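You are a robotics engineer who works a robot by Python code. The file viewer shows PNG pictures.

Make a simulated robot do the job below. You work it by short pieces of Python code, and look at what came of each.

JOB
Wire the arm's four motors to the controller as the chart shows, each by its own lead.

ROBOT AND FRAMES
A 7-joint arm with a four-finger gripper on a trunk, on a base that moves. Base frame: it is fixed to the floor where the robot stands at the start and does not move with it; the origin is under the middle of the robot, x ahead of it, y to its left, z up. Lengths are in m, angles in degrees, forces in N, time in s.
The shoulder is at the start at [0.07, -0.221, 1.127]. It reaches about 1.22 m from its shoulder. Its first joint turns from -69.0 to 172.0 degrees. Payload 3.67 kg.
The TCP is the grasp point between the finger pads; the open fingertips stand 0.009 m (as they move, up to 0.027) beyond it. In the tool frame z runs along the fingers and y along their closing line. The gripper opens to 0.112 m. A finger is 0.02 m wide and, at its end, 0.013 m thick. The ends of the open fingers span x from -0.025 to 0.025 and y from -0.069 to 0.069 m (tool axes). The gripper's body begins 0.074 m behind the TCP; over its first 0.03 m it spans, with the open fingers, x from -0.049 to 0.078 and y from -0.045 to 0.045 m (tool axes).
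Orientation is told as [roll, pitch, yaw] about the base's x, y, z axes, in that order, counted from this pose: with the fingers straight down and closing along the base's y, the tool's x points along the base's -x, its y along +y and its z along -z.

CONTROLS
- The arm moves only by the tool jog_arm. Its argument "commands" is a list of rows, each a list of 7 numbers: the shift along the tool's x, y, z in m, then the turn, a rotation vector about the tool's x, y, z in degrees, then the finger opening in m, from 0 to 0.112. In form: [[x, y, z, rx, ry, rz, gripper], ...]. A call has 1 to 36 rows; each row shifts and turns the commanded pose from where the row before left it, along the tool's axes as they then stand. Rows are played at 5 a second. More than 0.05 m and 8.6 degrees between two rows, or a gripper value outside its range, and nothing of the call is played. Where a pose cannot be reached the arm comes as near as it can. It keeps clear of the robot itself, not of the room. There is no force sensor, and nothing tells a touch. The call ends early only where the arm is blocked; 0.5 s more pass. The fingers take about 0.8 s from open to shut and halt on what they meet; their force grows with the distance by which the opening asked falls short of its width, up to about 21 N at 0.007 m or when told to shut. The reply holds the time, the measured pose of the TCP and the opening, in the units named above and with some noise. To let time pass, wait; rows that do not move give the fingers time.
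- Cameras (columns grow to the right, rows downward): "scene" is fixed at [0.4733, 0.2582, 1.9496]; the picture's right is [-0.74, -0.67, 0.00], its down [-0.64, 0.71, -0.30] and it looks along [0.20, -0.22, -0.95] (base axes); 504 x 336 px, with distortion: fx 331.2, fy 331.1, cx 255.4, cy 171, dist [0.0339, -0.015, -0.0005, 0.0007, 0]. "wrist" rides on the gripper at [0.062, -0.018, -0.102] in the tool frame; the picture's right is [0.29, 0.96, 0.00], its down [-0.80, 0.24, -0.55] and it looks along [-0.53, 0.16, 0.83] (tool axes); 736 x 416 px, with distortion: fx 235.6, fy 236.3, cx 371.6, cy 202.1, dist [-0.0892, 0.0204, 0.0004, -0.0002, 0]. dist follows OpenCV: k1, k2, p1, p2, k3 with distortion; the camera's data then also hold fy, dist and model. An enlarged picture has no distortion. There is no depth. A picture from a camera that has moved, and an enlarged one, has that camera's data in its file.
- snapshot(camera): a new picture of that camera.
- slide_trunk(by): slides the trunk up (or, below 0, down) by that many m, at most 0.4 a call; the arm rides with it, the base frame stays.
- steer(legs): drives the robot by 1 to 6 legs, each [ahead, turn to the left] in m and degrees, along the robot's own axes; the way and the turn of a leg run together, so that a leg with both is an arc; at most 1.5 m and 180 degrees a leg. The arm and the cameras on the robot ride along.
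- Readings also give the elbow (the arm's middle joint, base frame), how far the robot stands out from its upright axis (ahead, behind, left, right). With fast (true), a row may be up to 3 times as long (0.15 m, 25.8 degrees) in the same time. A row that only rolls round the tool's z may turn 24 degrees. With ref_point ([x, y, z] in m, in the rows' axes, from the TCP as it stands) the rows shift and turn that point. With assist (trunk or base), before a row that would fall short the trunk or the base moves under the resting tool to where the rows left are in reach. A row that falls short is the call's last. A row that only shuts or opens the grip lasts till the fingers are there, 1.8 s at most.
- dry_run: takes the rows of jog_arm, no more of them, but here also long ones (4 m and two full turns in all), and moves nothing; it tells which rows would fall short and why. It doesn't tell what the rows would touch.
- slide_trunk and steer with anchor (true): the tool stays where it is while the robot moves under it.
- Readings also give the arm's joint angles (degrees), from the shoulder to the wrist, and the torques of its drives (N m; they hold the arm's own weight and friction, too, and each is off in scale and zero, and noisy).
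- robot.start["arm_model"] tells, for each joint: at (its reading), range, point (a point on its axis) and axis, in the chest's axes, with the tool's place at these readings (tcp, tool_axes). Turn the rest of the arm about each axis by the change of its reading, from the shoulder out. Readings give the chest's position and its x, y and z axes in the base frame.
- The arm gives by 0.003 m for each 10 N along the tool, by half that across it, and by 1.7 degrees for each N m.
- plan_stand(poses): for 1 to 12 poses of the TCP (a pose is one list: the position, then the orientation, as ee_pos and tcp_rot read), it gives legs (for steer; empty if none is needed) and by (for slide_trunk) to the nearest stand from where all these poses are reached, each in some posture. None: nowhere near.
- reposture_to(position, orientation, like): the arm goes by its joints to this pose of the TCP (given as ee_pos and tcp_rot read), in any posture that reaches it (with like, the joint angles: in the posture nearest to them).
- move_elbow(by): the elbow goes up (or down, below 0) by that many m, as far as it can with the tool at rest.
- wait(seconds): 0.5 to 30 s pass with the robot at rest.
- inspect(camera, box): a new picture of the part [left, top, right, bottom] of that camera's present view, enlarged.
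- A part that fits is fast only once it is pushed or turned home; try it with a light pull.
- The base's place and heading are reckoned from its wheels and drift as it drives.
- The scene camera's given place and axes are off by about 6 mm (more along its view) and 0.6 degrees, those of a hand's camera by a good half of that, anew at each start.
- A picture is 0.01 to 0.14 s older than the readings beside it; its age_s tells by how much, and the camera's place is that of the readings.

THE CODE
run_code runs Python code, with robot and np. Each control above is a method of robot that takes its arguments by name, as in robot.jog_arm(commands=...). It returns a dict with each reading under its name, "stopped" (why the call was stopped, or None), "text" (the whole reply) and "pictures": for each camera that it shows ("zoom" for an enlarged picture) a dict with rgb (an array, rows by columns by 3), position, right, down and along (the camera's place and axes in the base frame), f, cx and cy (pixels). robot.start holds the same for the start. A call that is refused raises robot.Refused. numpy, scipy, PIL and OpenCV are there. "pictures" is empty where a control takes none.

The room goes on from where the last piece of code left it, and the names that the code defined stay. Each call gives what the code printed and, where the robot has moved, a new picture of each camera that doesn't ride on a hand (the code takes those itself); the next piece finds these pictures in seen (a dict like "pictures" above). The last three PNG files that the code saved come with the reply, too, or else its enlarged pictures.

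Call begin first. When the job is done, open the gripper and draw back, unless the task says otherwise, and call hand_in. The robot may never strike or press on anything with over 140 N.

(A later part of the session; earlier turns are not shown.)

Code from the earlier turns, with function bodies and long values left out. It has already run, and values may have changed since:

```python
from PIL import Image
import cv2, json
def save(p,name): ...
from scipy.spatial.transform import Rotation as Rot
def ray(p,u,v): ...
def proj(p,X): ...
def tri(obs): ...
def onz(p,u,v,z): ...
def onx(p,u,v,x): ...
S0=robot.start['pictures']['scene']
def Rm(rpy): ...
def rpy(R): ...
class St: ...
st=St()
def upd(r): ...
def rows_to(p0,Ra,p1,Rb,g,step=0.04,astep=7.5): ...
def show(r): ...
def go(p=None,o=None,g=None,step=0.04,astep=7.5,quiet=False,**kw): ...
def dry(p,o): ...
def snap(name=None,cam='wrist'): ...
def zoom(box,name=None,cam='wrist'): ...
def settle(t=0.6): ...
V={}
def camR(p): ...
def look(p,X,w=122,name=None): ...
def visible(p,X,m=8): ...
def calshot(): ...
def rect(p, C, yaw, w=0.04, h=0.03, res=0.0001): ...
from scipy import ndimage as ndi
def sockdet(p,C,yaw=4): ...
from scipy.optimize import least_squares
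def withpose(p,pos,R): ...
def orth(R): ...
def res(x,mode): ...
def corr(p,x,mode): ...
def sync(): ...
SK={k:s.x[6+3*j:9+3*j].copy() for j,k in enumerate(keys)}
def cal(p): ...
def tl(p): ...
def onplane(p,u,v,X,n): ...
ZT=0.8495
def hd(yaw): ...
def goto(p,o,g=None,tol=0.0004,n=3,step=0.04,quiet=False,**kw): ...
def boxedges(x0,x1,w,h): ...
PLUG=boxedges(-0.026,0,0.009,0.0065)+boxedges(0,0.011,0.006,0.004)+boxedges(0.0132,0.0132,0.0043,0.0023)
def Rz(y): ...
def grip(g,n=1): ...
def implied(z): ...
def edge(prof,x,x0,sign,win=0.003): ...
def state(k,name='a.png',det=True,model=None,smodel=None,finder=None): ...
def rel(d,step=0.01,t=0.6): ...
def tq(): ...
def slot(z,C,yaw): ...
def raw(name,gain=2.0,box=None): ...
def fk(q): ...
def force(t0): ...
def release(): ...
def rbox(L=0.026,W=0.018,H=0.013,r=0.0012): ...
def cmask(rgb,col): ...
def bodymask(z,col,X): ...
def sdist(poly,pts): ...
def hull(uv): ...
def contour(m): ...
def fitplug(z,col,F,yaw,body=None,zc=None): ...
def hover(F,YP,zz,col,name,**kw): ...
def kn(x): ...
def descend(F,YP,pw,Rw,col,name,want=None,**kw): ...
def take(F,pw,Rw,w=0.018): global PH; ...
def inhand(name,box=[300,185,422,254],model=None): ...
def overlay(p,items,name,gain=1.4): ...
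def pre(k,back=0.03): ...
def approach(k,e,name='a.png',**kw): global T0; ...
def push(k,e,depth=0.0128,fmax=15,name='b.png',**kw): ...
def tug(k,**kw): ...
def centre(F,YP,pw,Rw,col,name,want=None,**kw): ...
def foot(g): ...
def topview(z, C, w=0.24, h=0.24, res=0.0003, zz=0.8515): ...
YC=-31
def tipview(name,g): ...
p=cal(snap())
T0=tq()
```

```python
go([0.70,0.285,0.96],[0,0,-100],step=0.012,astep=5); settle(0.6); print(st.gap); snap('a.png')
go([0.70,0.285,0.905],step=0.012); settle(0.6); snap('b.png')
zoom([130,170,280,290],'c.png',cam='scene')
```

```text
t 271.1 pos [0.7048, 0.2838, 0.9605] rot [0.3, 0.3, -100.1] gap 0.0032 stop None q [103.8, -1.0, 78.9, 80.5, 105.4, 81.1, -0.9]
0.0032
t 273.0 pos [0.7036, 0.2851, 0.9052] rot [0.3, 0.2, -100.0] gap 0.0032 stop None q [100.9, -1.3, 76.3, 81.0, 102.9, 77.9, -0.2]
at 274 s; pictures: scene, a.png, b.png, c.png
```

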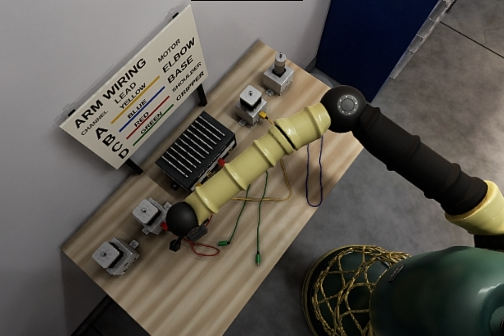

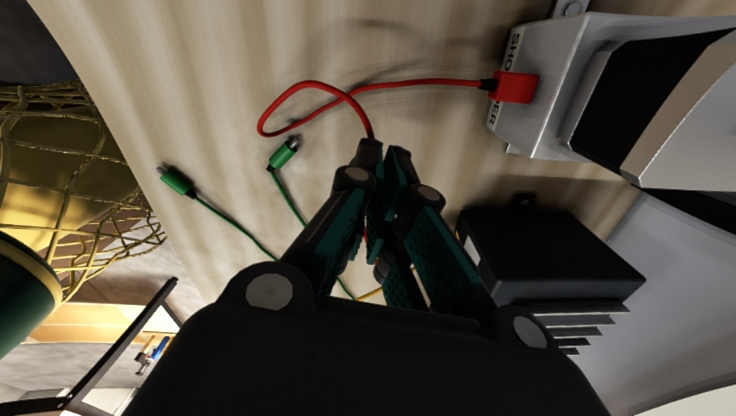

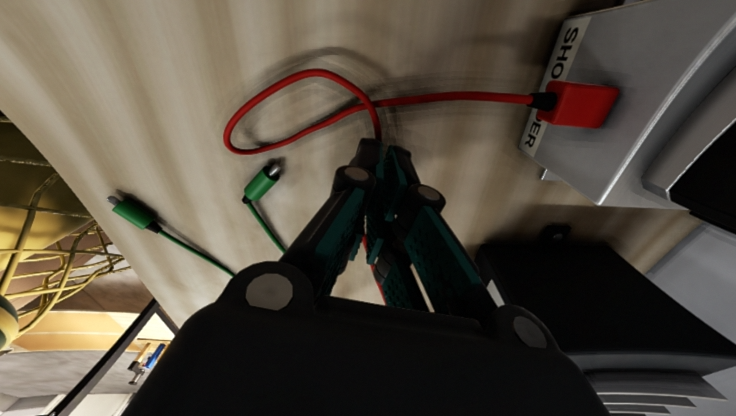

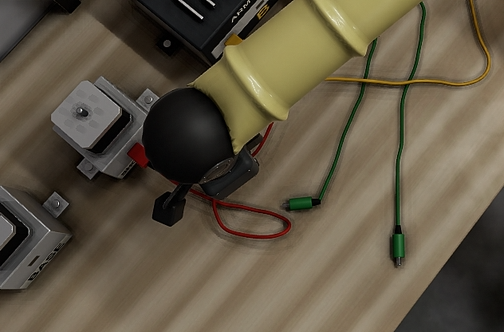

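```python
go([0.70,0.285,0.888],step=0.008); settle(0.5); grip(0.025,2); settle(0.5)
go([0.70,0.285,0.96],step=0.015,quiet=True)
go([0.60,0.235,0.96],[0,0,38],g=0.08,step=0.02,astep=8); settle(0.7)
G3=snap('a.png'); G3z=look(cal(G3),np.array([0.62,0.26,0.857]),name='b.png')
zoom([130,130,330,290],'c.png',cam='scene')
```

```text
t 274.6 pos [0.7024, 0.2846, 0.8879] rot [0.3, 0.4, -100.1] gap 0.0032 stop None q [99.9, -1.5, 75.5, 80.9, 102.1, 76.9, -0.1]
t 281.8 pos [0.6006, 0.237, 0.9595] rot [0.0, -0.4, 38.2] gap 0.0806 stop None q [99.0, 6.6, 86.3, 99.7, 98.1, 85.8, -125.6]
at 283 s; pictures: scene, a.png, b.png, c.png
```

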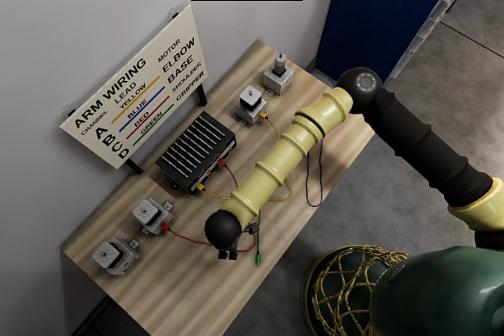

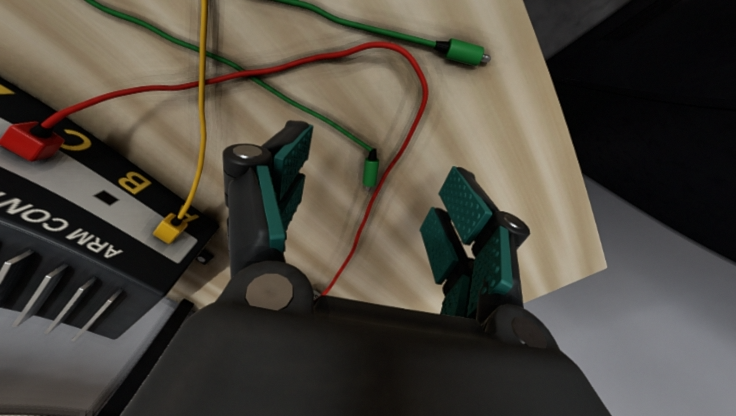

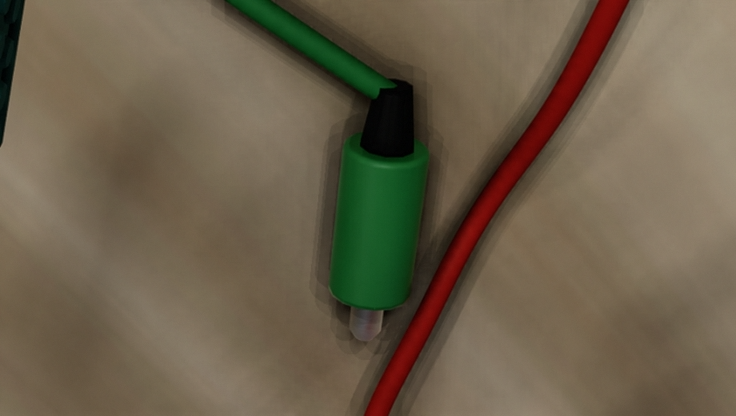

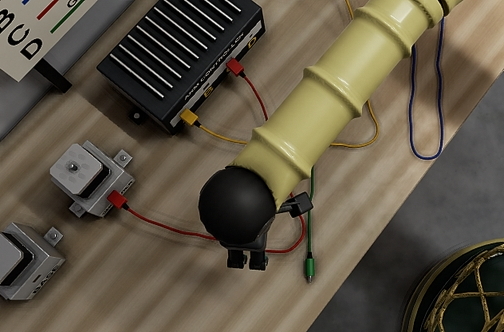

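```python
G3y=look(cal(G3),np.array([0.505,0.22,0.857]))
go([0.52,0.18,1.22],[0,0,38],g=0.03,step=0.035); settle()
q=np.array(st.last['joint angles']); like=q.copy(); like[4]-=180; like[5]*=-1; like[6]+=180
print(like)
try:
    r=robot.reposture_to(position=[0.52,0.18,1.22],orientation=[0,0,38],like=[float(x) for x in like]); upd(r); print(r['text'])
except robot.Refused as ex: print('refused',ex)
```

```text
t 284.6 pos [0.5192, 0.1795, 1.2182] rot [0.0, -0.3, 38.0] gap 0.0305 stop None q [114.6, 11.8, 101.1, 103.3, 117.2, 98.9, -121.9]
[114.6  11.7 101.1 103.2 -62.8 -98.9  58.1]
time_s: 292.5
ee_pos: [0.5194, 0.1799, 1.2192]
tcp_rot: [0.1, 0.0, 38.0]
finger_gap: 0.0305
joint angles: [119.1, 12.4, 96.2, 103.0, -59.3, -94.9, 55.6]
joint torques: [38.52, 4.42, 16.74, -6.36, 0.22, -0.26, 0.12]
elbow: [0.5195, -0.2977, 1.3817]
trunk travel left (down, up): [-0.575, 0.265]
robot x, y, heading: [-0.0001, -0.0002, -0.1]
stands out: [0.614, 0.28, 0.3, 0.364]
chest position: [0.001, -0.0006, 1.1271]
chest axes: [[1.0, 0.0, -0.0004], [0.0, 1.0, 0.0001], [0.0004, -0.0001, 1.0]]
at 292 s; pictures: scene, 657_zoom.png
```

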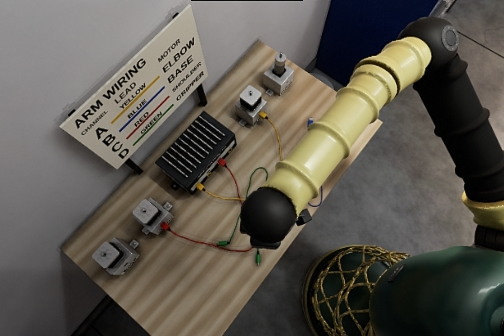

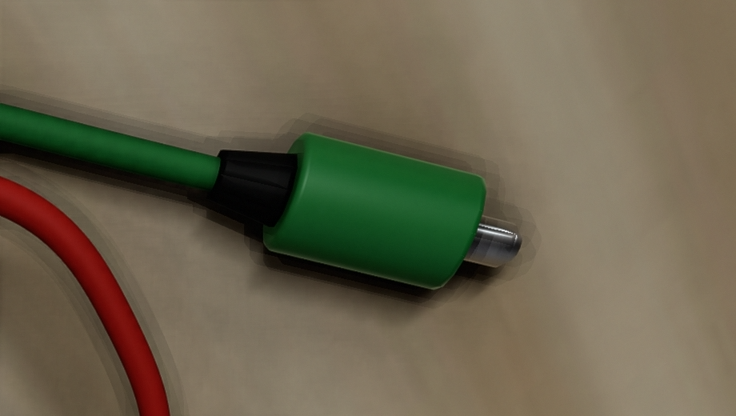

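```python
sync()
go([0.70,-0.30,1.05],[0,0,4],g=0.112,step=0.04); 
GV=[]
for p_,o_ in [([0.72,-0.32,0.98],[0,-20,4]),([0.765,-0.317,0.93],[0,0,4]),([0.765,-0.317,1.0],[0,0,4]),([0.70,-0.317,0.93],[0,0,4])]:
    go(p_,o_,step=0.03); settle(0.8); p=snap(); zz=look(cal(p),SK['gr']); GV.append((p,zz))
    o,im=sockdet(cal(zz),SK['gr']); print(None if o is None else (o[1]-SK['gr'])*1000)
ims=[rect(cal(GV[i][0]),SK['gr']+hd(4)*0.042+[0,0,0.06],4,0.12,0.24,0.0004)[0] for i in(0,2)]+[rect(cal(V['f']),SK['gr']+hd(4)*0.042+[0,0,0.06],4,0.12,0.24,0.0004)[0]]
Image.fromarray(np.hstack(ims)).save('a.png'); save(GV[1][1],'b.png')
zoom([250,35,325,105],'c.png',cam='scene')
```

```text
t 295.8 pos [0.7024, -0.3012, 1.0526] rot [-0.1, 0.0, 4.2] gap 0.112 stop None q [109.8, 57.4, 81.5, 107.0, -77.6, -94.8, 45.3]
t 296.9 pos [0.7213, -0.3208, 0.9809] rot [0.0, -20.0, 4.1] gap 0.112 stop None q [105.4, 64.9, 79.1, 116.7, -97.9, -76.5, 49.0]
[-0.0451  0.6452 -0.3637]
t 298.8 pos [0.7668, -0.3196, 0.9333] rot [-0.2, -0.1, 4.3] gap 0.112 stop None q [101.2, 54.4, 77.5, 99.4, -84.3, -85.7, 39.9]
[-0.0041  0.0585 -0.5048]
t 300.7 pos [0.7649, -0.315, 1.0008] rot [-0.2, -0.2, 4.3] gap 0.112 stop None q [105.9, 54.0, 79.3, 98.8, -80.8, -90.9, 39.8]
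[-0.031   0.4432 -0.7523]
t 302.8 pos [0.7013, -0.3157, 0.9293] rot [-0.2, -0.2, 4.3] gap 0.112 stop None q [102.3, 59.6, 77.1, 109.6, -85.2, -85.9, 45.0]
[ 0.476  -6.8072  0.7227]
at 304 s; pictures: scene, a.png, b.png, c.png
```

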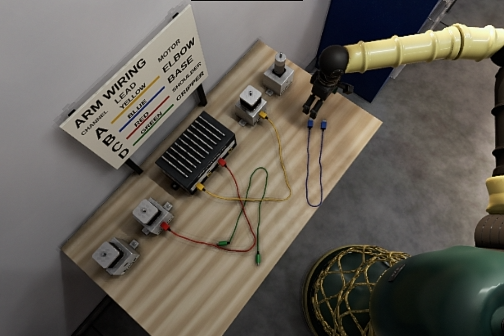

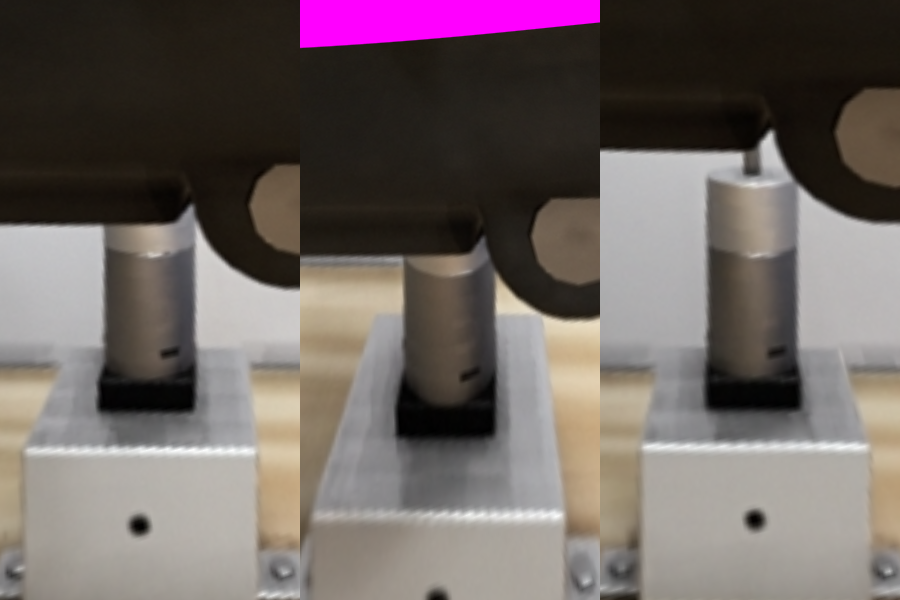

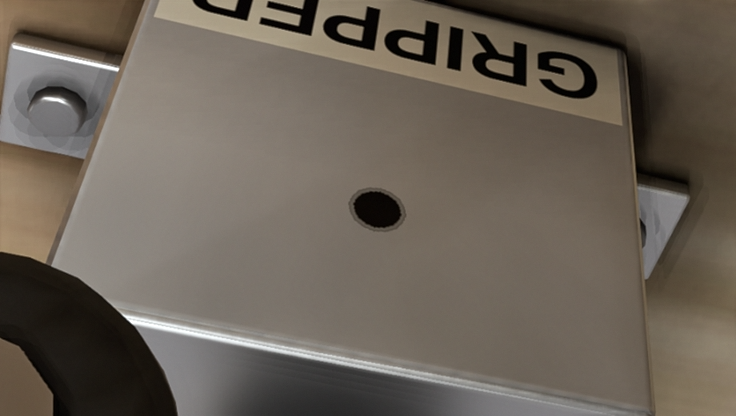

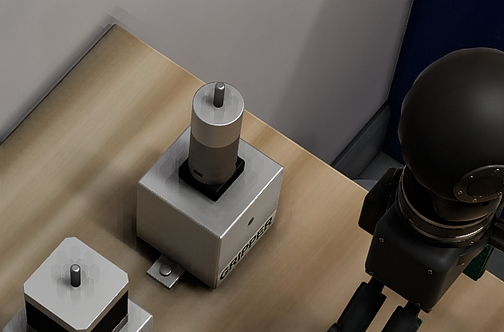

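```python
def cyl(L,D,r=0.001,n=36):
    a=np.arange(n)*2*np.pi/n; P=[]
    for x,rr in[(0,D/2-r),(-r*.3,D/2-r*.3),(-r,D/2),(-L+r,D/2),(-L+r*.3,D/2-r*.3),(-L,D/2-r)]:
        P.append(np.stack([0*a+x,rr*np.cos(a),rr*np.sin(a)],1))
    return np.vstack(P)
def bodymask(z,col,X):
    m=cmask(z['rgb'],col).astype(np.uint8); m=cv2.morphologyEx(m,cv2.MORPH_CLOSE,np.ones((3,3)))
    lab,n=ndi.label(m); uv=proj(z,X)[0]; best=None
    for i in range(1,n+1):
        mm=ndi.binary_fill_holes(lab==i) if (lab==i).sum()>800 else None
        if mm is None or ndi.distance_transform_edt(mm).max()<0.004*z['f']/np.linalg.norm(X-z['position']): continue
        c=ndi.center_of_mass(mm); d=np.hypot(c[1]-uv[0],c[0]-uv[1])
        if best is None or d<best[0]: best=(d,mm)
    return best[1]
def fitcyl(z,F,yaw):
    c=contour(bodymask(z,'green',F-hd(yaw)*0.013))
    def f(x):
        O=np.array([x[0]/1000,x[1]/1000,0.85+x[4]/2000]); return sdist(hull(proj(z,O+cyl(x[3]/1000,x[4]/1000)@Rz(x[2]).T)),c)+0.5
    cc=onz(z,*c.mean(0),0.857); x=np.r_[(cc+hd(yaw)*0.013)[:2]*1000,yaw,27,14]
    s=least_squares(f,x,loss='soft_l1',f_scale=2); s=least_squares(f,s.x,loss='cauchy',f_scale=1.5)
    print(np.round(s.x,2),np.median(np.abs(s.fun))); return s.x
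x=fitcyl(cal(G3z),np.array([0.63,0.272,0.857]),45)
x=fitcyl(cal(G3y),np.array([0.495,0.23,0.857]),132)
z=cal(G3y); print('pin',onz(z,521,244,0.857),onz(z,478,221,0.857),onz(z,468,262,0.857))
z=cal(G3z); print('pin',onz(z,366,341,0.857),onz(z,351,318,0.857),onz(z,383,320,0.857))
F=np.array([x[0]/1000,x[1]/1000,0.857]); YP=x[2]
go([0.70,-0.30,1.0],step=0.03,quiet=True)
go([0.58,0.10,1.0],[0,0,70],g=0.04,step=0.035,quiet=True)
OFF=0.032
go(np.r_[(F-hd(YP)*OFF)[:2],0.94],[0,0,YP],step=0.03); settle()
p=snap('a.png'); G4z=look(cal(p),F-hd(YP)*0.008,name='b.png'); x=fitcyl(cal(G4z),F,YP)
```

```text
[629.13 271.47  47.83  26.48  13.53] 0.3803169283881729
[493.61 229.63 133.45  26.37  13.57] 0.3468884386012876
pin [0.4869 0.236  0.857 ] [0.4909 0.2297 0.857 ] [0.4938 0.2337 0.857 ]
pin [0.635 0.279 0.857] [0.6344 0.2738 0.857 ] [0.6302 0.2773 0.857 ]
t 309.8 pos [0.5177, 0.2084, 0.9391] rot [0.2, 0.2, 133.5] gap 0.04 stop None q [96.9, 9.0, 87.3, 111.7, -84.1, -86.2, -31.1]
[495.75 229.16 133.5   26.21  13.89] 0.402121204757826
at 310 s; pictures: scene, a.png, b.png
```

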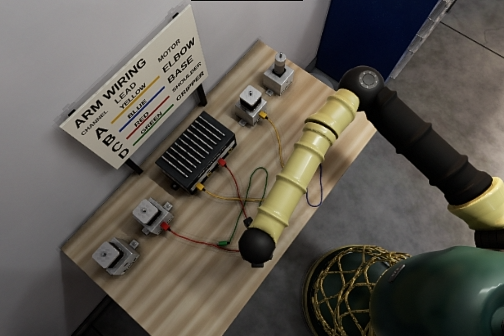

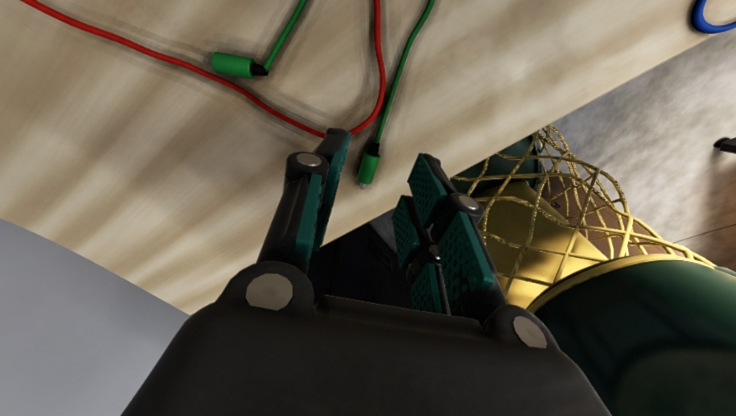

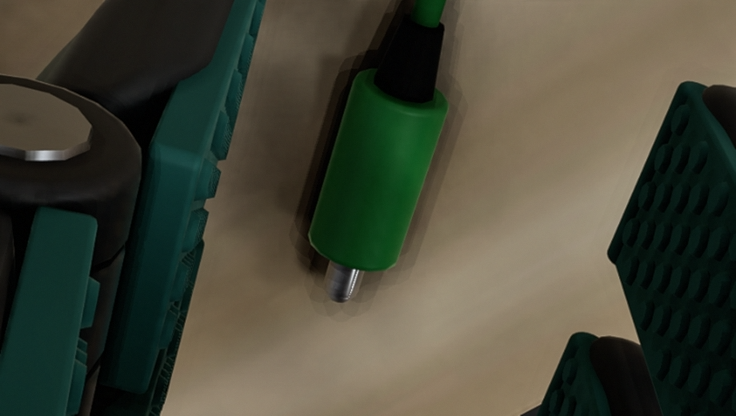

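```python
GB=cyl(0.0262,0.0138); ZG=ZT+0.0069
def circ(x,r,n=24):
    a=np.arange(n+1)*2*np.pi/n; P=np.stack([0*a+x,r*np.cos(a),r*np.sin(a)],1); return [(P[i],P[i+1]) for i in range(n)]
GPLUG=circ(0,0.0069)+circ(-0.0262,0.0069)+circ(0.0078,0.00275)+circ(0.0098,0.0012)+[(np.array([0,s*0.0069,0]),np.array([-0.0262,s*0.0069,0])) for s in(-1,1)]+[(np.array([0,s*0.00275,0]),np.array([0.0078,s*0.00275,0])) for s in(-1,1)]
PLUG_R=PLUG; PLUG=GPLUG
GK=dict(body=GB,zc=ZG)
F,YP=fitplug(cal(G4z),'green',F,YP,**GK)
z=cal(look(cal(p),F-hd(YP)*0.03,w=170))
overlay(z,[(foot(0.024),np.r_[(F-hd(YP)*OFF)[:2],0.8515],Rz(YP),(0,255,255)),(GPLUG,F,Rz(YP),(255,255,0))],'a.png')
```

```text
fit [495.49 229.31 133.55] med px 0.63
at 310 s; pictures: a.png
```

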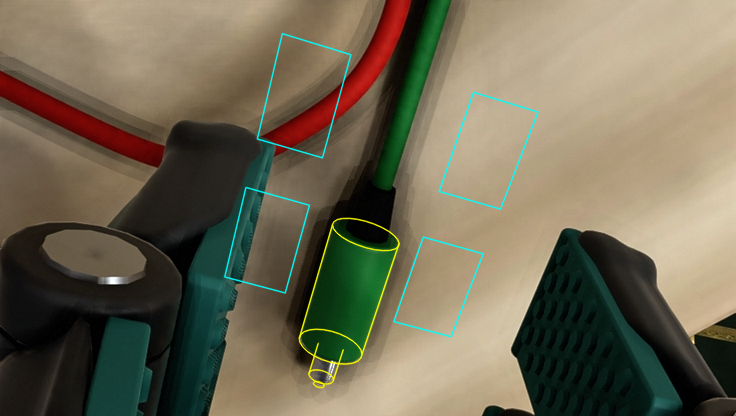

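```python
WG=np.array([-0.032,0.0007,0.0222])
OFF=0.006; st.g=0.026
F,YP,pw,Rw=hover(F,YP,0.902,'green','a.png',**GK)
F,YP,pw,Rw=centre(F,YP,pw,Rw,'green','a.png',want=WG+[0.026,0,0],**GK); T0=tq()
F,YP,pw,Rw=descend(F,YP,pw,Rw,'green','a.png',want=WG+[0.026,0,0],**GK); print(force(T0))
F,YP,pw,Rw=descend(F,YP,pw,Rw,'green','b.png',want=WG,**GK); print(force(T0)); snap('c.png')
```

```text
fit [495.72 227.59 133.77] med px 1.04
plug in tool [-0.0063  0.0015  0.0451] yaw off 0.40730189720966337 rot [  0.1622   0.0465 133.3606]
fit [495.51 227.41 134.13] med px 1.41
plug in tool [-0.0059  0.0007  0.0403] yaw off 0.21668601915564523 rot [  0.2111  -0.0423 133.9165] [0.5009 0.2233 0.8963]
fit [495.32 228.78 134.1 ] med px 1.21
plug in tool [-0.0059  0.0018  0.0217] yaw off 0.19810221141071338 rot [  0.1712  -0.0315 133.9046] [0.5013 0.2249 0.878 ]
[-0.1 -0.1 -1. ]
fit [494.91 229.13 133.29] med px 1.28
plug in tool [-0.0318 -0.0005  0.0225] yaw off -0.6184729900828927 rot [  0.1775   0.0681 133.9047] [0.5172 0.2056 0.8792]
[-0.3 -0.6  1.1]
at 317 s; pictures: scene, a.png, b.png, c.png
```

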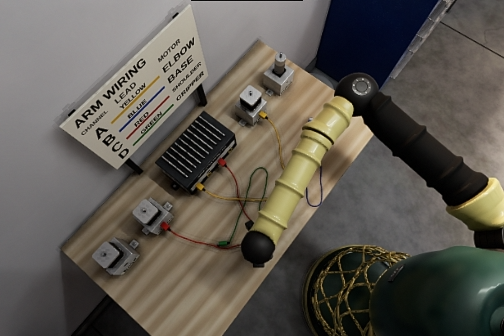

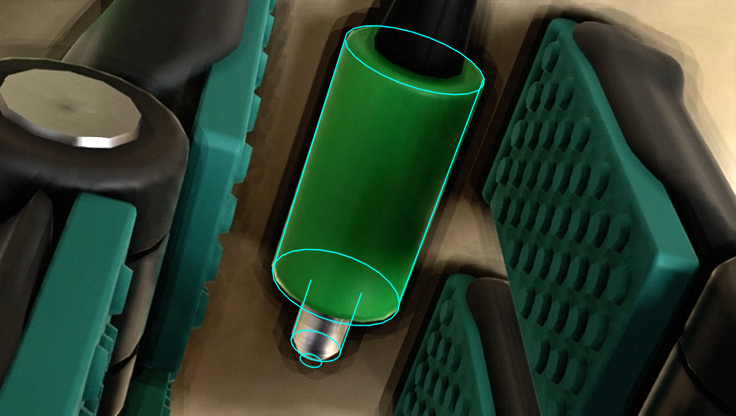

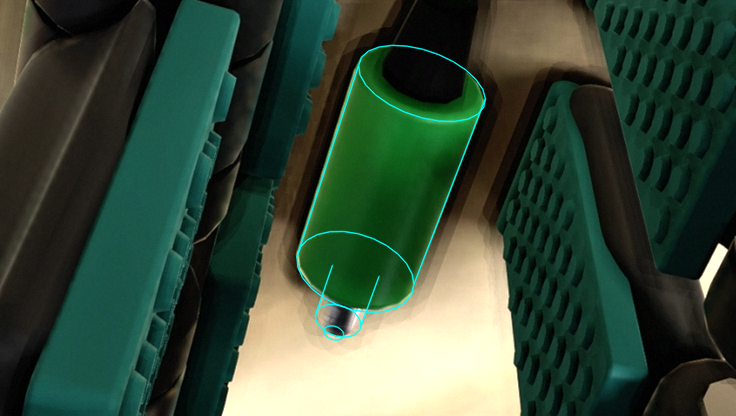

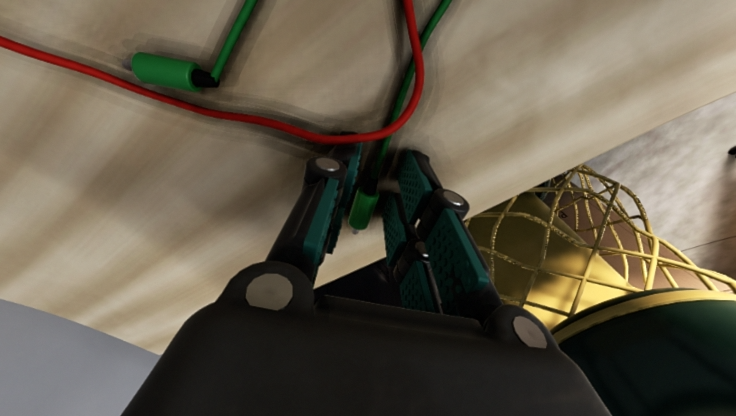

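```python
PH=Rw.T@(F-pw); PH[1]=0.0007
grip(0.02); grip(0.0,2); settle(0.5); print('gap',st.gap)
go(st.p+[0,0,0.006],quiet=True)
go(st.p+hd(140)*0.04+[0,0,0.004],step=0.008); settle(0.6); snap('a.png'); zh=inhand('b.png')
```

```text
gap 0.0143
t 320.7 pos [0.4865, 0.2305, 0.8902] rot [0.2, 0.0, 133.9] gap 0.0143 stop None q [94.9, 5.5, 84.4, 112.7, -87.3, -83.5, -27.1]
at 321 s; pictures: scene, a.png, b.png
```

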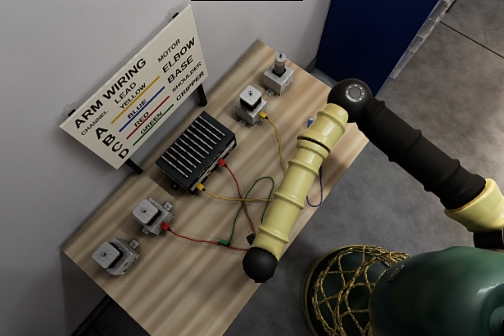

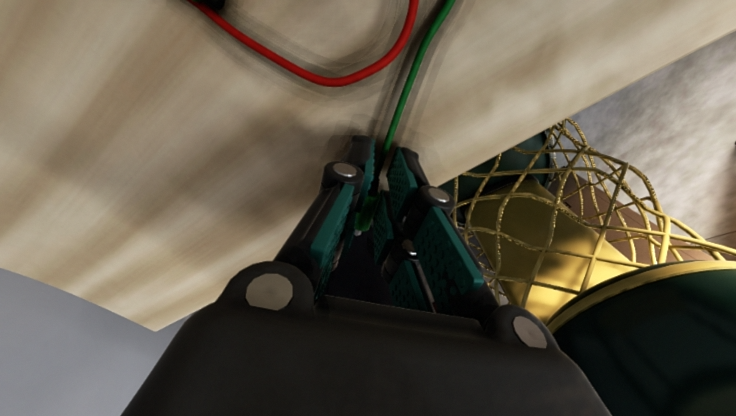

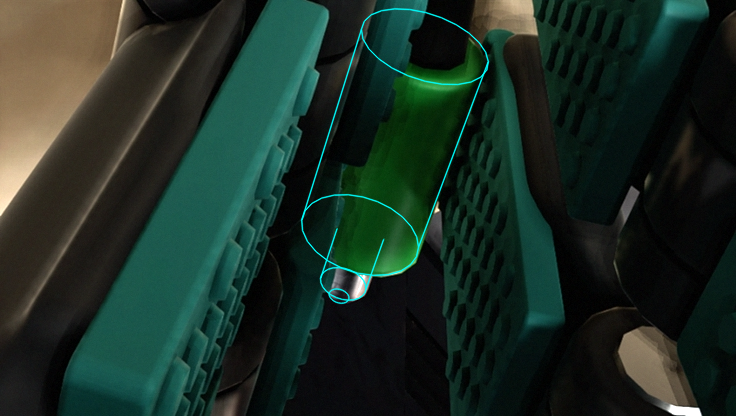

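```python
go([0.485,0.21,0.98],[0,0,134],step=0.015,quiet=True)
go([0.47,0.12,1.12],[0,0,150],step=0.015,astep=4); settle(0.8); print(st.gap); snap('a.png')
zoom([160,90,360,290],'c.png',cam='scene')
```

```text
t 326.1 pos [0.4727, 0.12, 1.1213] rot [0.2, -0.1, 149.8] gap 0.0143 stop None q [106.3, 18.1, 101.4, 119.1, -68.1, -96.5, -46.0]
0.0143
at 327 s; pictures: scene, a.png, c.png
```

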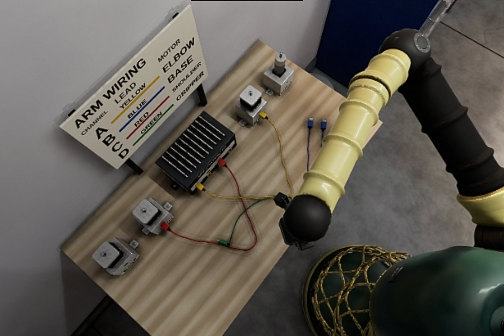

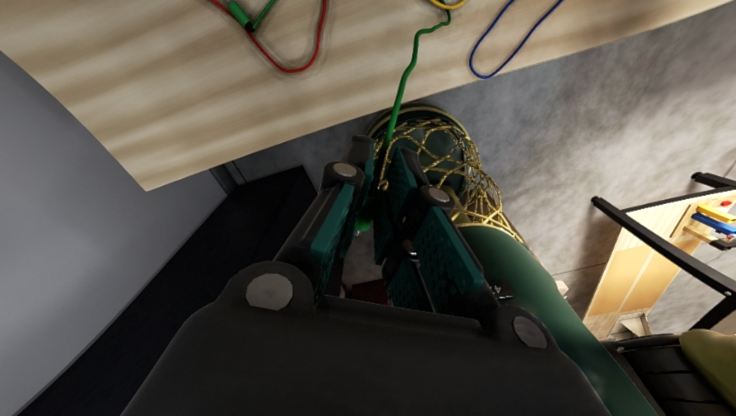

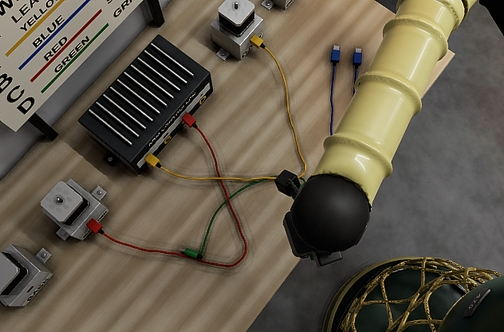

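```python
go([0.47,0.02,1.19],[0,0,100],step=0.012,astep=5); settle(0.8); snap('a.png'); zoom([160,90,360,290],'b.png',cam='scene')
go([0.48,-0.08,1.21],[0,0,60],step=0.012,astep=5); settle(0.8); print(st.gap); zoom([160,90,360,290],'c.png',cam='scene')
```

```text
t 329.5 pos [0.4717, 0.0215, 1.191] rot [0.1, 0.0, 100.1] gap 0.0143 stop None q [116.6, 30.6, 99.6, 122.0, -58.0, -96.6, -4.9]
t 332.7 pos [0.4829, -0.0798, 1.2117] rot [-0.1, 0.1, 60.2] gap 0.0143 stop None q [122.8, 42.7, 94.5, 124.3, -54.8, -97.8, 24.8]
0.0143
at 334 s; pictures: scene, a.png, b.png, c.png
```

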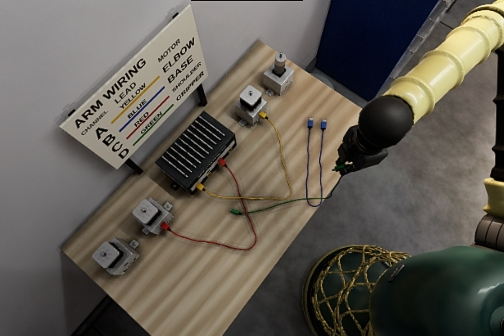

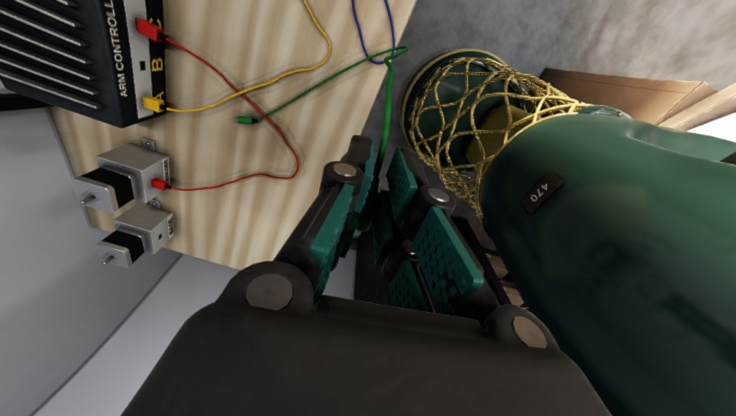

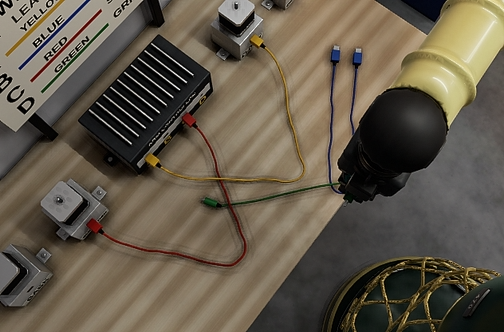

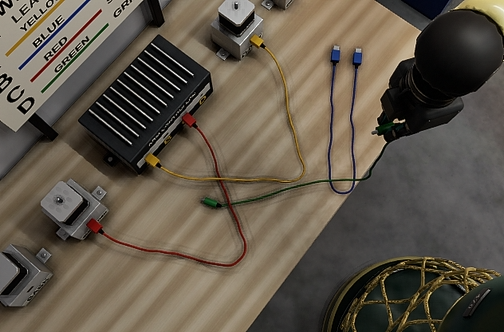

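```python
go([0.50,-0.12,1.27],[0,0,45],step=0.01,astep=5); settle(0.8); zoom([160,90,360,290],'b.png',cam='scene')
go([0.51,-0.145,1.31],[0,0,35],step=0.008,astep=5); settle(0.8); print(st.gap); zoom([160,90,360,290],'c.png',cam='scene')
```

```text
t 335.5 pos [0.5003, -0.1199, 1.2718] rot [0.0, 0.1, 45.1] gap 0.0143 stop None q [129.1, 45.5, 91.6, 118.5, -51.2, -101.8, 32.6]
t 338.2 pos [0.5106, -0.1434, 1.3112] rot [0.0, 0.0, 35.2] gap 0.0143 stop None q [135.7, 46.5, 86.3, 114.4, -48.6, -103.1, 36.7]
0.0143
at 339 s; pictures: scene, b.png, c.png
```

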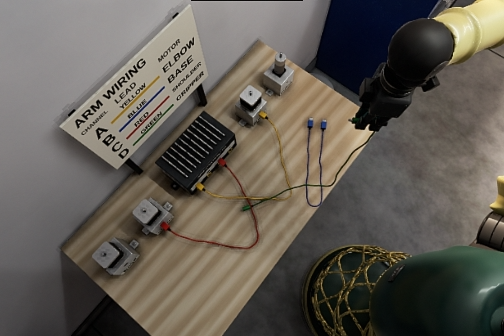

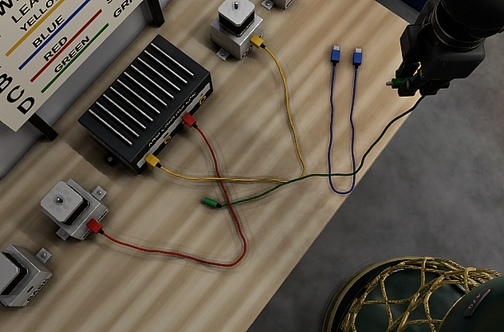

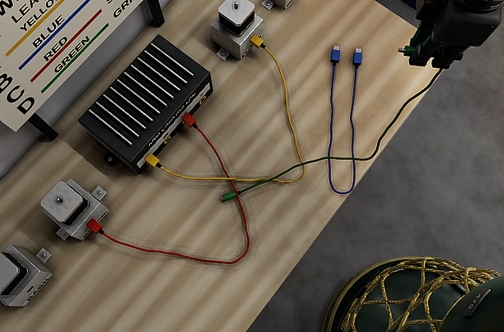

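```python
go([0.475,-0.19,1.315],step=0.008); settle(0.8); zoom([190,140,310,260],'b.png',cam='scene')
go([0.46,-0.225,1.315],step=0.008); settle(0.8); print(st.gap); zoom([190,140,310,260],'c.png',cam='scene')
```

```text
t 341.1 pos [0.4753, -0.1903, 1.3158] rot [0.0, 0.0, 35.2] gap 0.0143 stop None q [140.6, 52.3, 83.6, 118.1, -46.2, -104.6, 34.7]
t 343.4 pos [0.4607, -0.2237, 1.3168] rot [0.0, 0.0, 35.2] gap 0.0143 stop None q [142.2, 56.3, 83.2, 119.6, -45.8, -106.7, 33.1]
0.0143
at 345 s; pictures: scene, b.png, c.png
```

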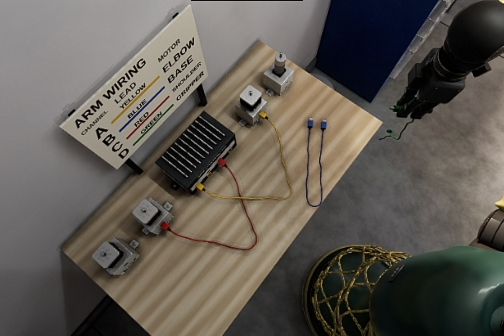

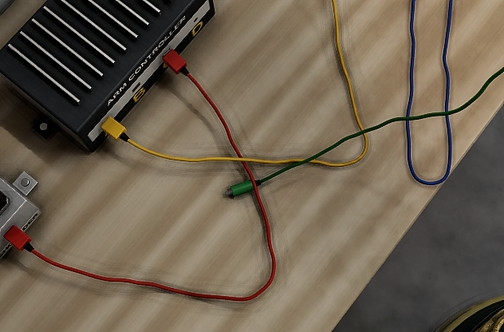

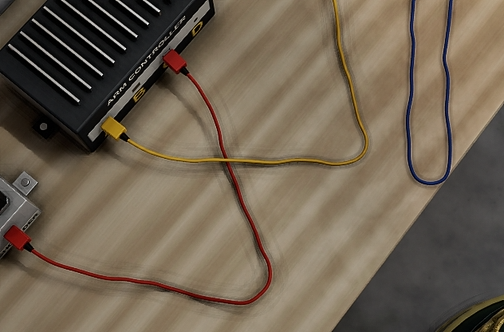

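```python
settle(3); p=snap('a.png'); zoom([340,80,460,170],'b.png',cam='scene'); print(st.gap,st.mp)
```

```text
0.0143 [ 0.4608 -0.2238  1.3167]
at 351 s; pictures: scene, a.png, b.png
```

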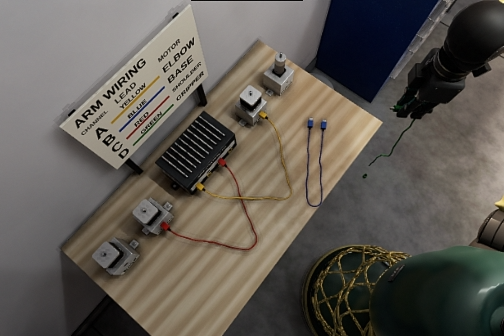

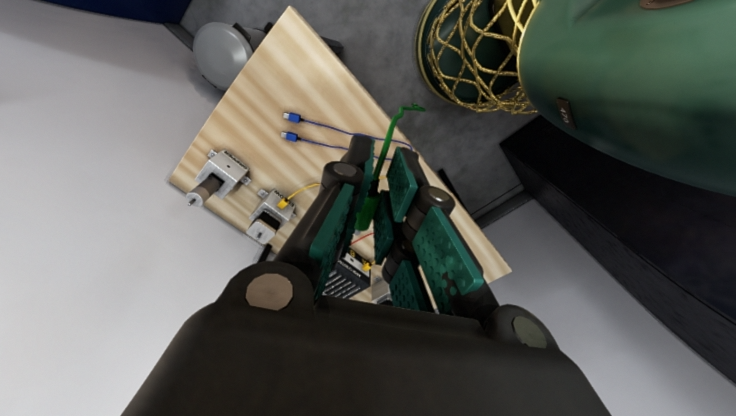

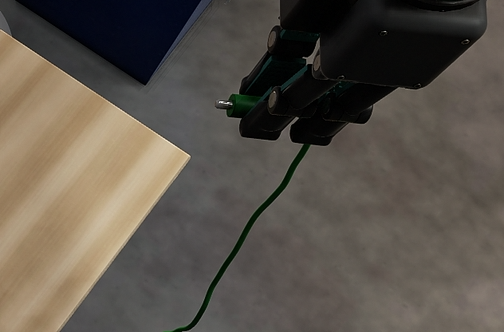

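```python
settle(10)
for i in range(4):
    s=snap(cam='scene'); m=cmask(s['rgb'],'green'); settle(0.5)
    if i<3: zoom([340,100,430,200],'abc'[i]+'.png',cam='scene')
for zz in(0.6,0.65,0.7,0.75): print(zz,proj(S0,[0.435,-0.242,zz]))
```

```text
0.6 [[341.9644 188.077 ]]
0.65 [[345.0524 185.0021]]
0.7 [[348.3701 181.6997]]
0.75 [[351.944  178.1436]]
at 369 s; pictures: scene, a.png, b.png, c.png
```

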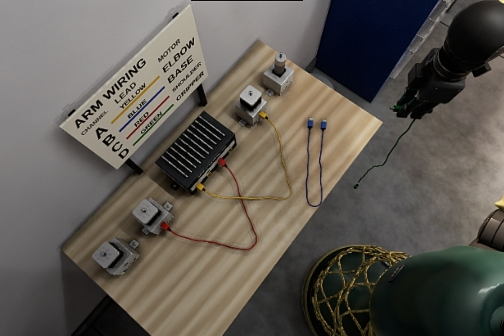

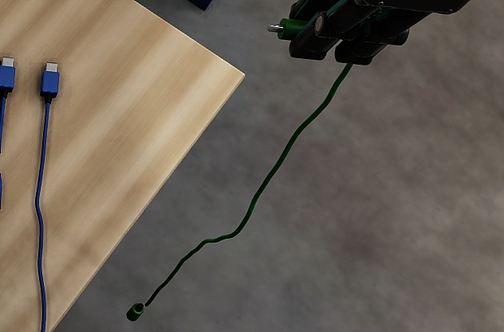

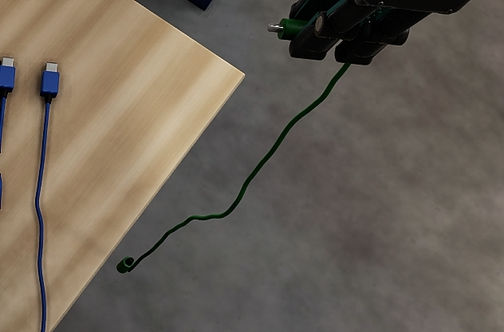

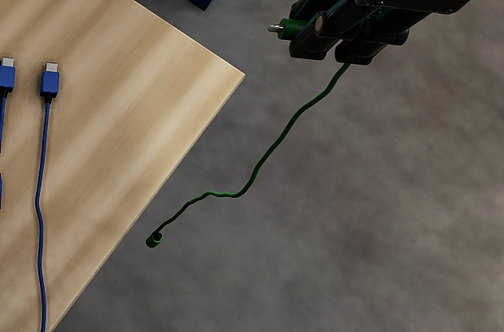

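```python
def smooth(p1,o1,T):
    p1=np.array(p1,float); Rb=Rm(o1); n=int(T*5); s=np.linspace(0,1,n+1); s=s-np.sin(2*np.pi*s)/(2*np.pi)
    rv=Rot.from_matrix(st.R.T@Rb).as_rotvec(); rows=[]
    for i in range(n):
        R=st.R@Rot.from_rotvec(rv*s[i]).as_matrix(); ds=s[i+1]-s[i]
        rows.append([float(x) for x in list(R.T@(p1-st.p)*ds)+list(np.degrees(rv)*ds)+[st.g]])
    r=robot.jog_arm(commands=rows); upd(r); st.p=p1; st.R=Rb; show(r); return r
smooth([0.435,-0.225,1.315],[0,0,35],3)
r=robot.slide_trunk(by=0.24); upd(r); st.p=st.p+[0,0,0.24]; print(r['text'])
settle(8); zoom([330,60,480,200],'a.png',cam='scene'); snap('b.png')
for zz in(0.85,0.9,0.95,1.0): print(zz,proj(S0,[0.41,-0.242,zz]))
```

```text
t 375.2 pos [0.4347, -0.2231, 1.3168] rot [0.0, 0.0, 35.2] gap 0.0143 stop None q [143.9, 57.4, 83.4, 122.0, -43.8, -106.6, 34.8]
time_s: 378.8
ee_pos: [0.4367, -0.2246, 1.5561]
tcp_rot: [0.0, 0.0, 35.2]
finger_gap: 0.0143
joint angles: [143.5, 57.3, 84.0, 121.8, -43.8, -106.9, 35.0]
joint torques: [21.43, -16.76, 11.96, -11.2, 0.23, -0.16, 0.13]
elbow: [0.257, -0.6391, 1.613]
trunk travel left (down, up): [-0.815, 0.025]
robot x, y, heading: [-0.0001, -0.0002, -0.1]
stands out: [0.492, 0.28, 0.3, 0.722]
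chest position: [0.0014, -0.0011, 1.3644]
chest axes: [[1.0, 0.0, -0.0002], [0.0, 1.0, 0.0007], [0.0002, -0.0007, 1.0]]
0.85 [[365.8732 174.7536]]
0.9 [[370.7039 170.4104]]
0.95 [[375.9791 165.6699]]
1.0 [[381.7636 160.4745]]
at 387 s; pictures: scene, a.png, b.png
```

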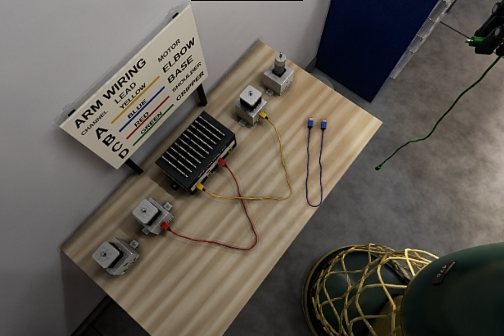

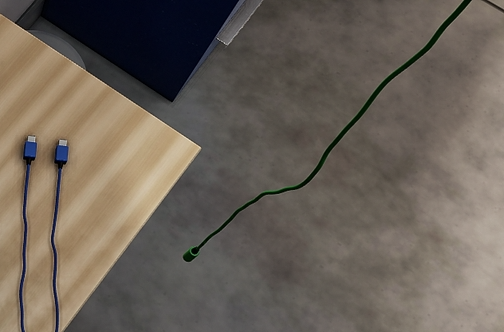

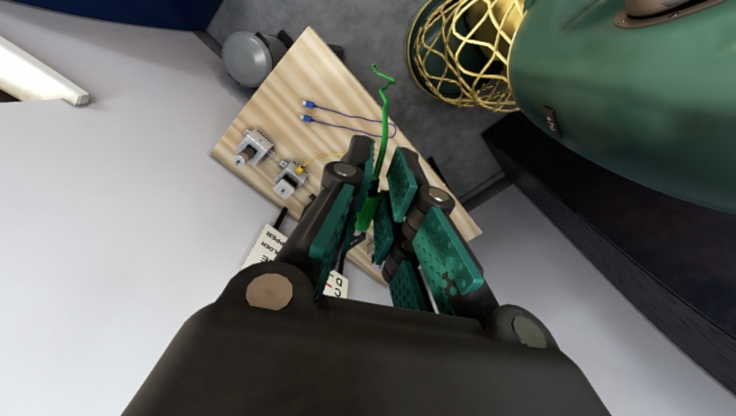

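```python
dry([0.755,-0.03,1.555],[0,0,4])
r=smooth([0.755,-0.03,1.555],[0,0,4],7); settle(4); print(r['text'])
p=snap('a.png'); zoom([200,80,340,220],'b.png',cam='scene')
```

```text
every row is in reach
t 394.3 pos [0.7566, -0.0283, 1.5571] rot [0.0, 0.2, 4.3] gap 0.0143 stop None q [131.1, 22.3, 73.5, 78.0, -53.3, -98.9, 48.7]
time_s: 394.3
ee_pos: [0.7566, -0.0283, 1.5571]
tcp_rot: [0.0, 0.2, 4.3]
finger_gap: 0.0143
joint angles: [131.1, 22.3, 73.5, 78.0, -53.3, -98.9, 48.7]
joint torques: [42.1, -1.05, 15.3, -9.84, 0.25, -0.17, 0.08]
elbow: [0.4478, -0.3844, 1.6859]
joints allow a turn about the tool's z of: [170.0, -230.0]
trunk travel left (down, up): [-0.815, 0.025]
robot x, y, heading: [-0.0001, -0.0002, -0.1]
stands out: [0.816, 0.28, 0.3, 0.48]
chest position: [0.0011, 0.0002, 1.3647]
chest axes: [[1.0, 0.0, -0.0002], [0.0, 1.0, 0.0004], [0.0002, -0.0004, 1.0]]
at 399 s; pictures: scene, a.png, b.png
```

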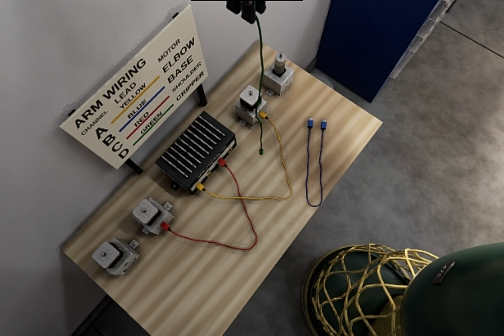

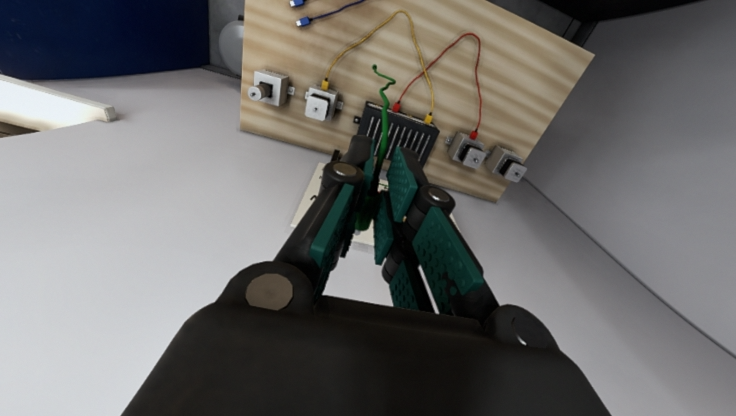

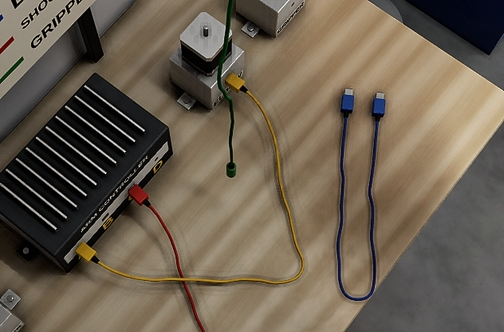

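```python
s=snap(cam='scene'); print(tri([(s,261,152),(cal(p),375,67)]))
r=smooth([0.765,-0.02,1.48],[0,0,4],3); settle(2)
p=snap(); zoom([320,30,442,99],'a.png'); zoom([215,110,305,200],'b.png',cam='scene')
```

```text
(array([ 0.7177, -0.0345,  0.9401]), [0.00458418774236847, 0.0045841877423682485])
t 401.9 pos [0.7668, -0.0194, 1.4818] rot [-0.1, 0.2, 3.9] gap 0.0143 stop None q [127.7, 23.0, 71.7, 82.6, -55.8, -93.0, 51.0]
at 404 s; pictures: scene, a.png, b.png
```

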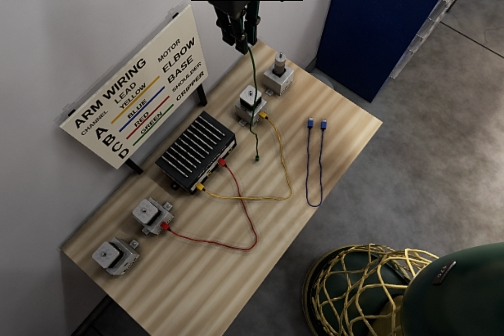

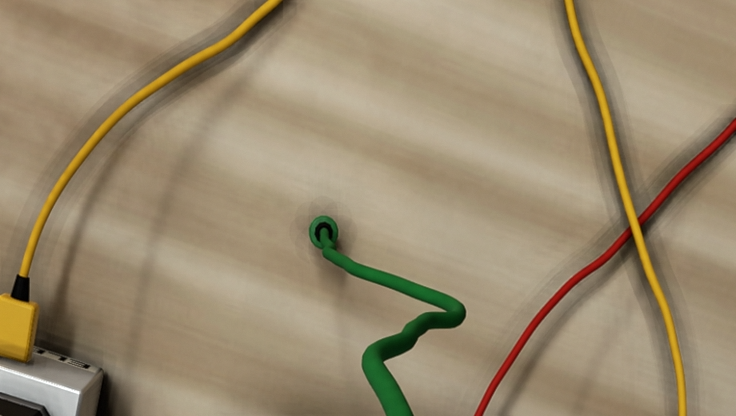

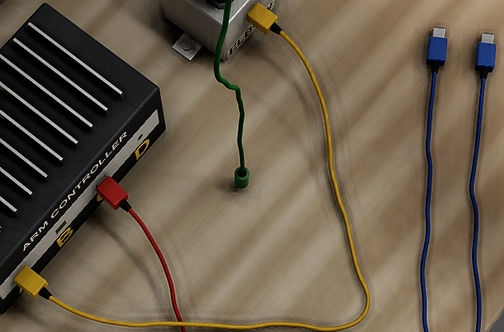

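```python
smooth([0.755,-0.02,1.468],[0,0,4],1.4)
smooth([0.68,-0.03,1.42],[0,0,4],3); settle(1); zoom([215,110,305,200],'a.png',cam='scene')
smooth([0.66,-0.09,1.32],[0,0,4],3); settle(1); zoom([215,110,335,220],'b.png',cam='scene'); snap('c.png')
```

```text
t 405.9 pos [0.7553, -0.0172, 1.4692] rot [-0.1, 0.2, 3.9] gap 0.0143 stop None q [127.3, 23.8, 72.0, 85.2, -56.3, -92.1, 52.7]
t 409.0 pos [0.6816, -0.0293, 1.4207] rot [-0.1, 0.2, 3.9] gap 0.0143 stop None q [128.8, 29.5, 71.0, 100.2, -57.0, -86.8, 60.2]
t 413.9 pos [0.6607, -0.0901, 1.3219] rot [-0.1, 0.2, 3.9] gap 0.0143 stop None q [125.7, 37.0, 66.1, 110.4, -63.7, -80.4, 61.4]
at 416 s; pictures: scene, a.png, b.png, c.png
```

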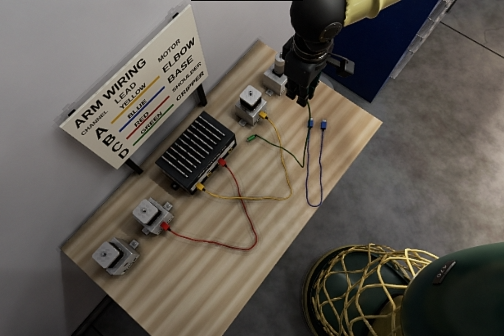

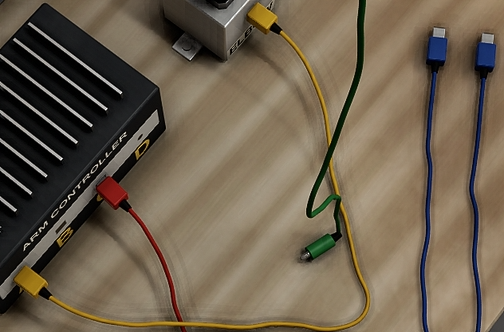

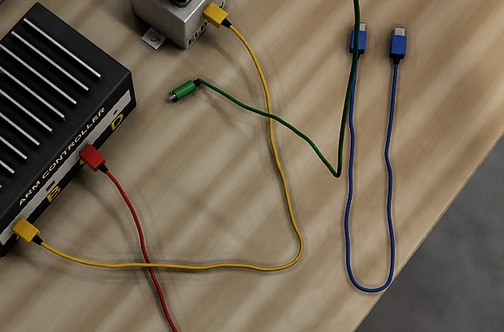

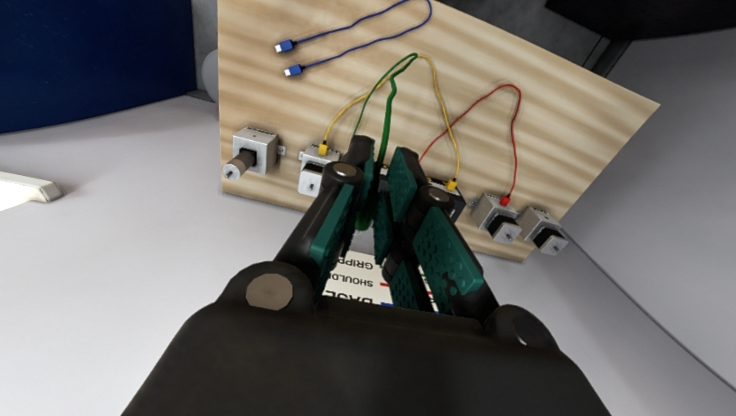

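```python
smooth([0.66,-0.26,1.28],[0,0,4],4); settle(0.5); zoom([215,70,365,220],'a.png',cam='scene')
r=robot.slide_trunk(by=-0.24,anchor=True); upd(r); show(r); print(r['chest position'])
smooth([0.69,-0.34,1.12],[0,0,4],4); settle(0.5); zoom([215,70,365,220],'b.png',cam='scene'); snap('c.png')
```

```text
t 419.7 pos [0.6601, -0.2595, 1.2816] rot [-0.1, 0.2, 3.9] gap 0.0143 stop None q [126.1, 53.8, 60.9, 114.0, -70.7, -83.2, 49.8]
t 424.2 pos [0.6614, -0.2581, 1.2802] rot [0.0, 0.2, 3.9] gap 0.0143 stop None q [138.0, 48.4, 68.7, 99.7, -57.1, -101.0, 44.6]
[-0.0003, -0.0018, 1.1266]
t 428.8 pos [0.6928, -0.3402, 1.1205] rot [-0.1, 0.2, 3.9] gap 0.0143 stop None q [130.2, 56.9, 62.3, 104.7, -68.1, -92.0, 39.1]
at 429 s; pictures: scene, a.png, b.png, c.png
```

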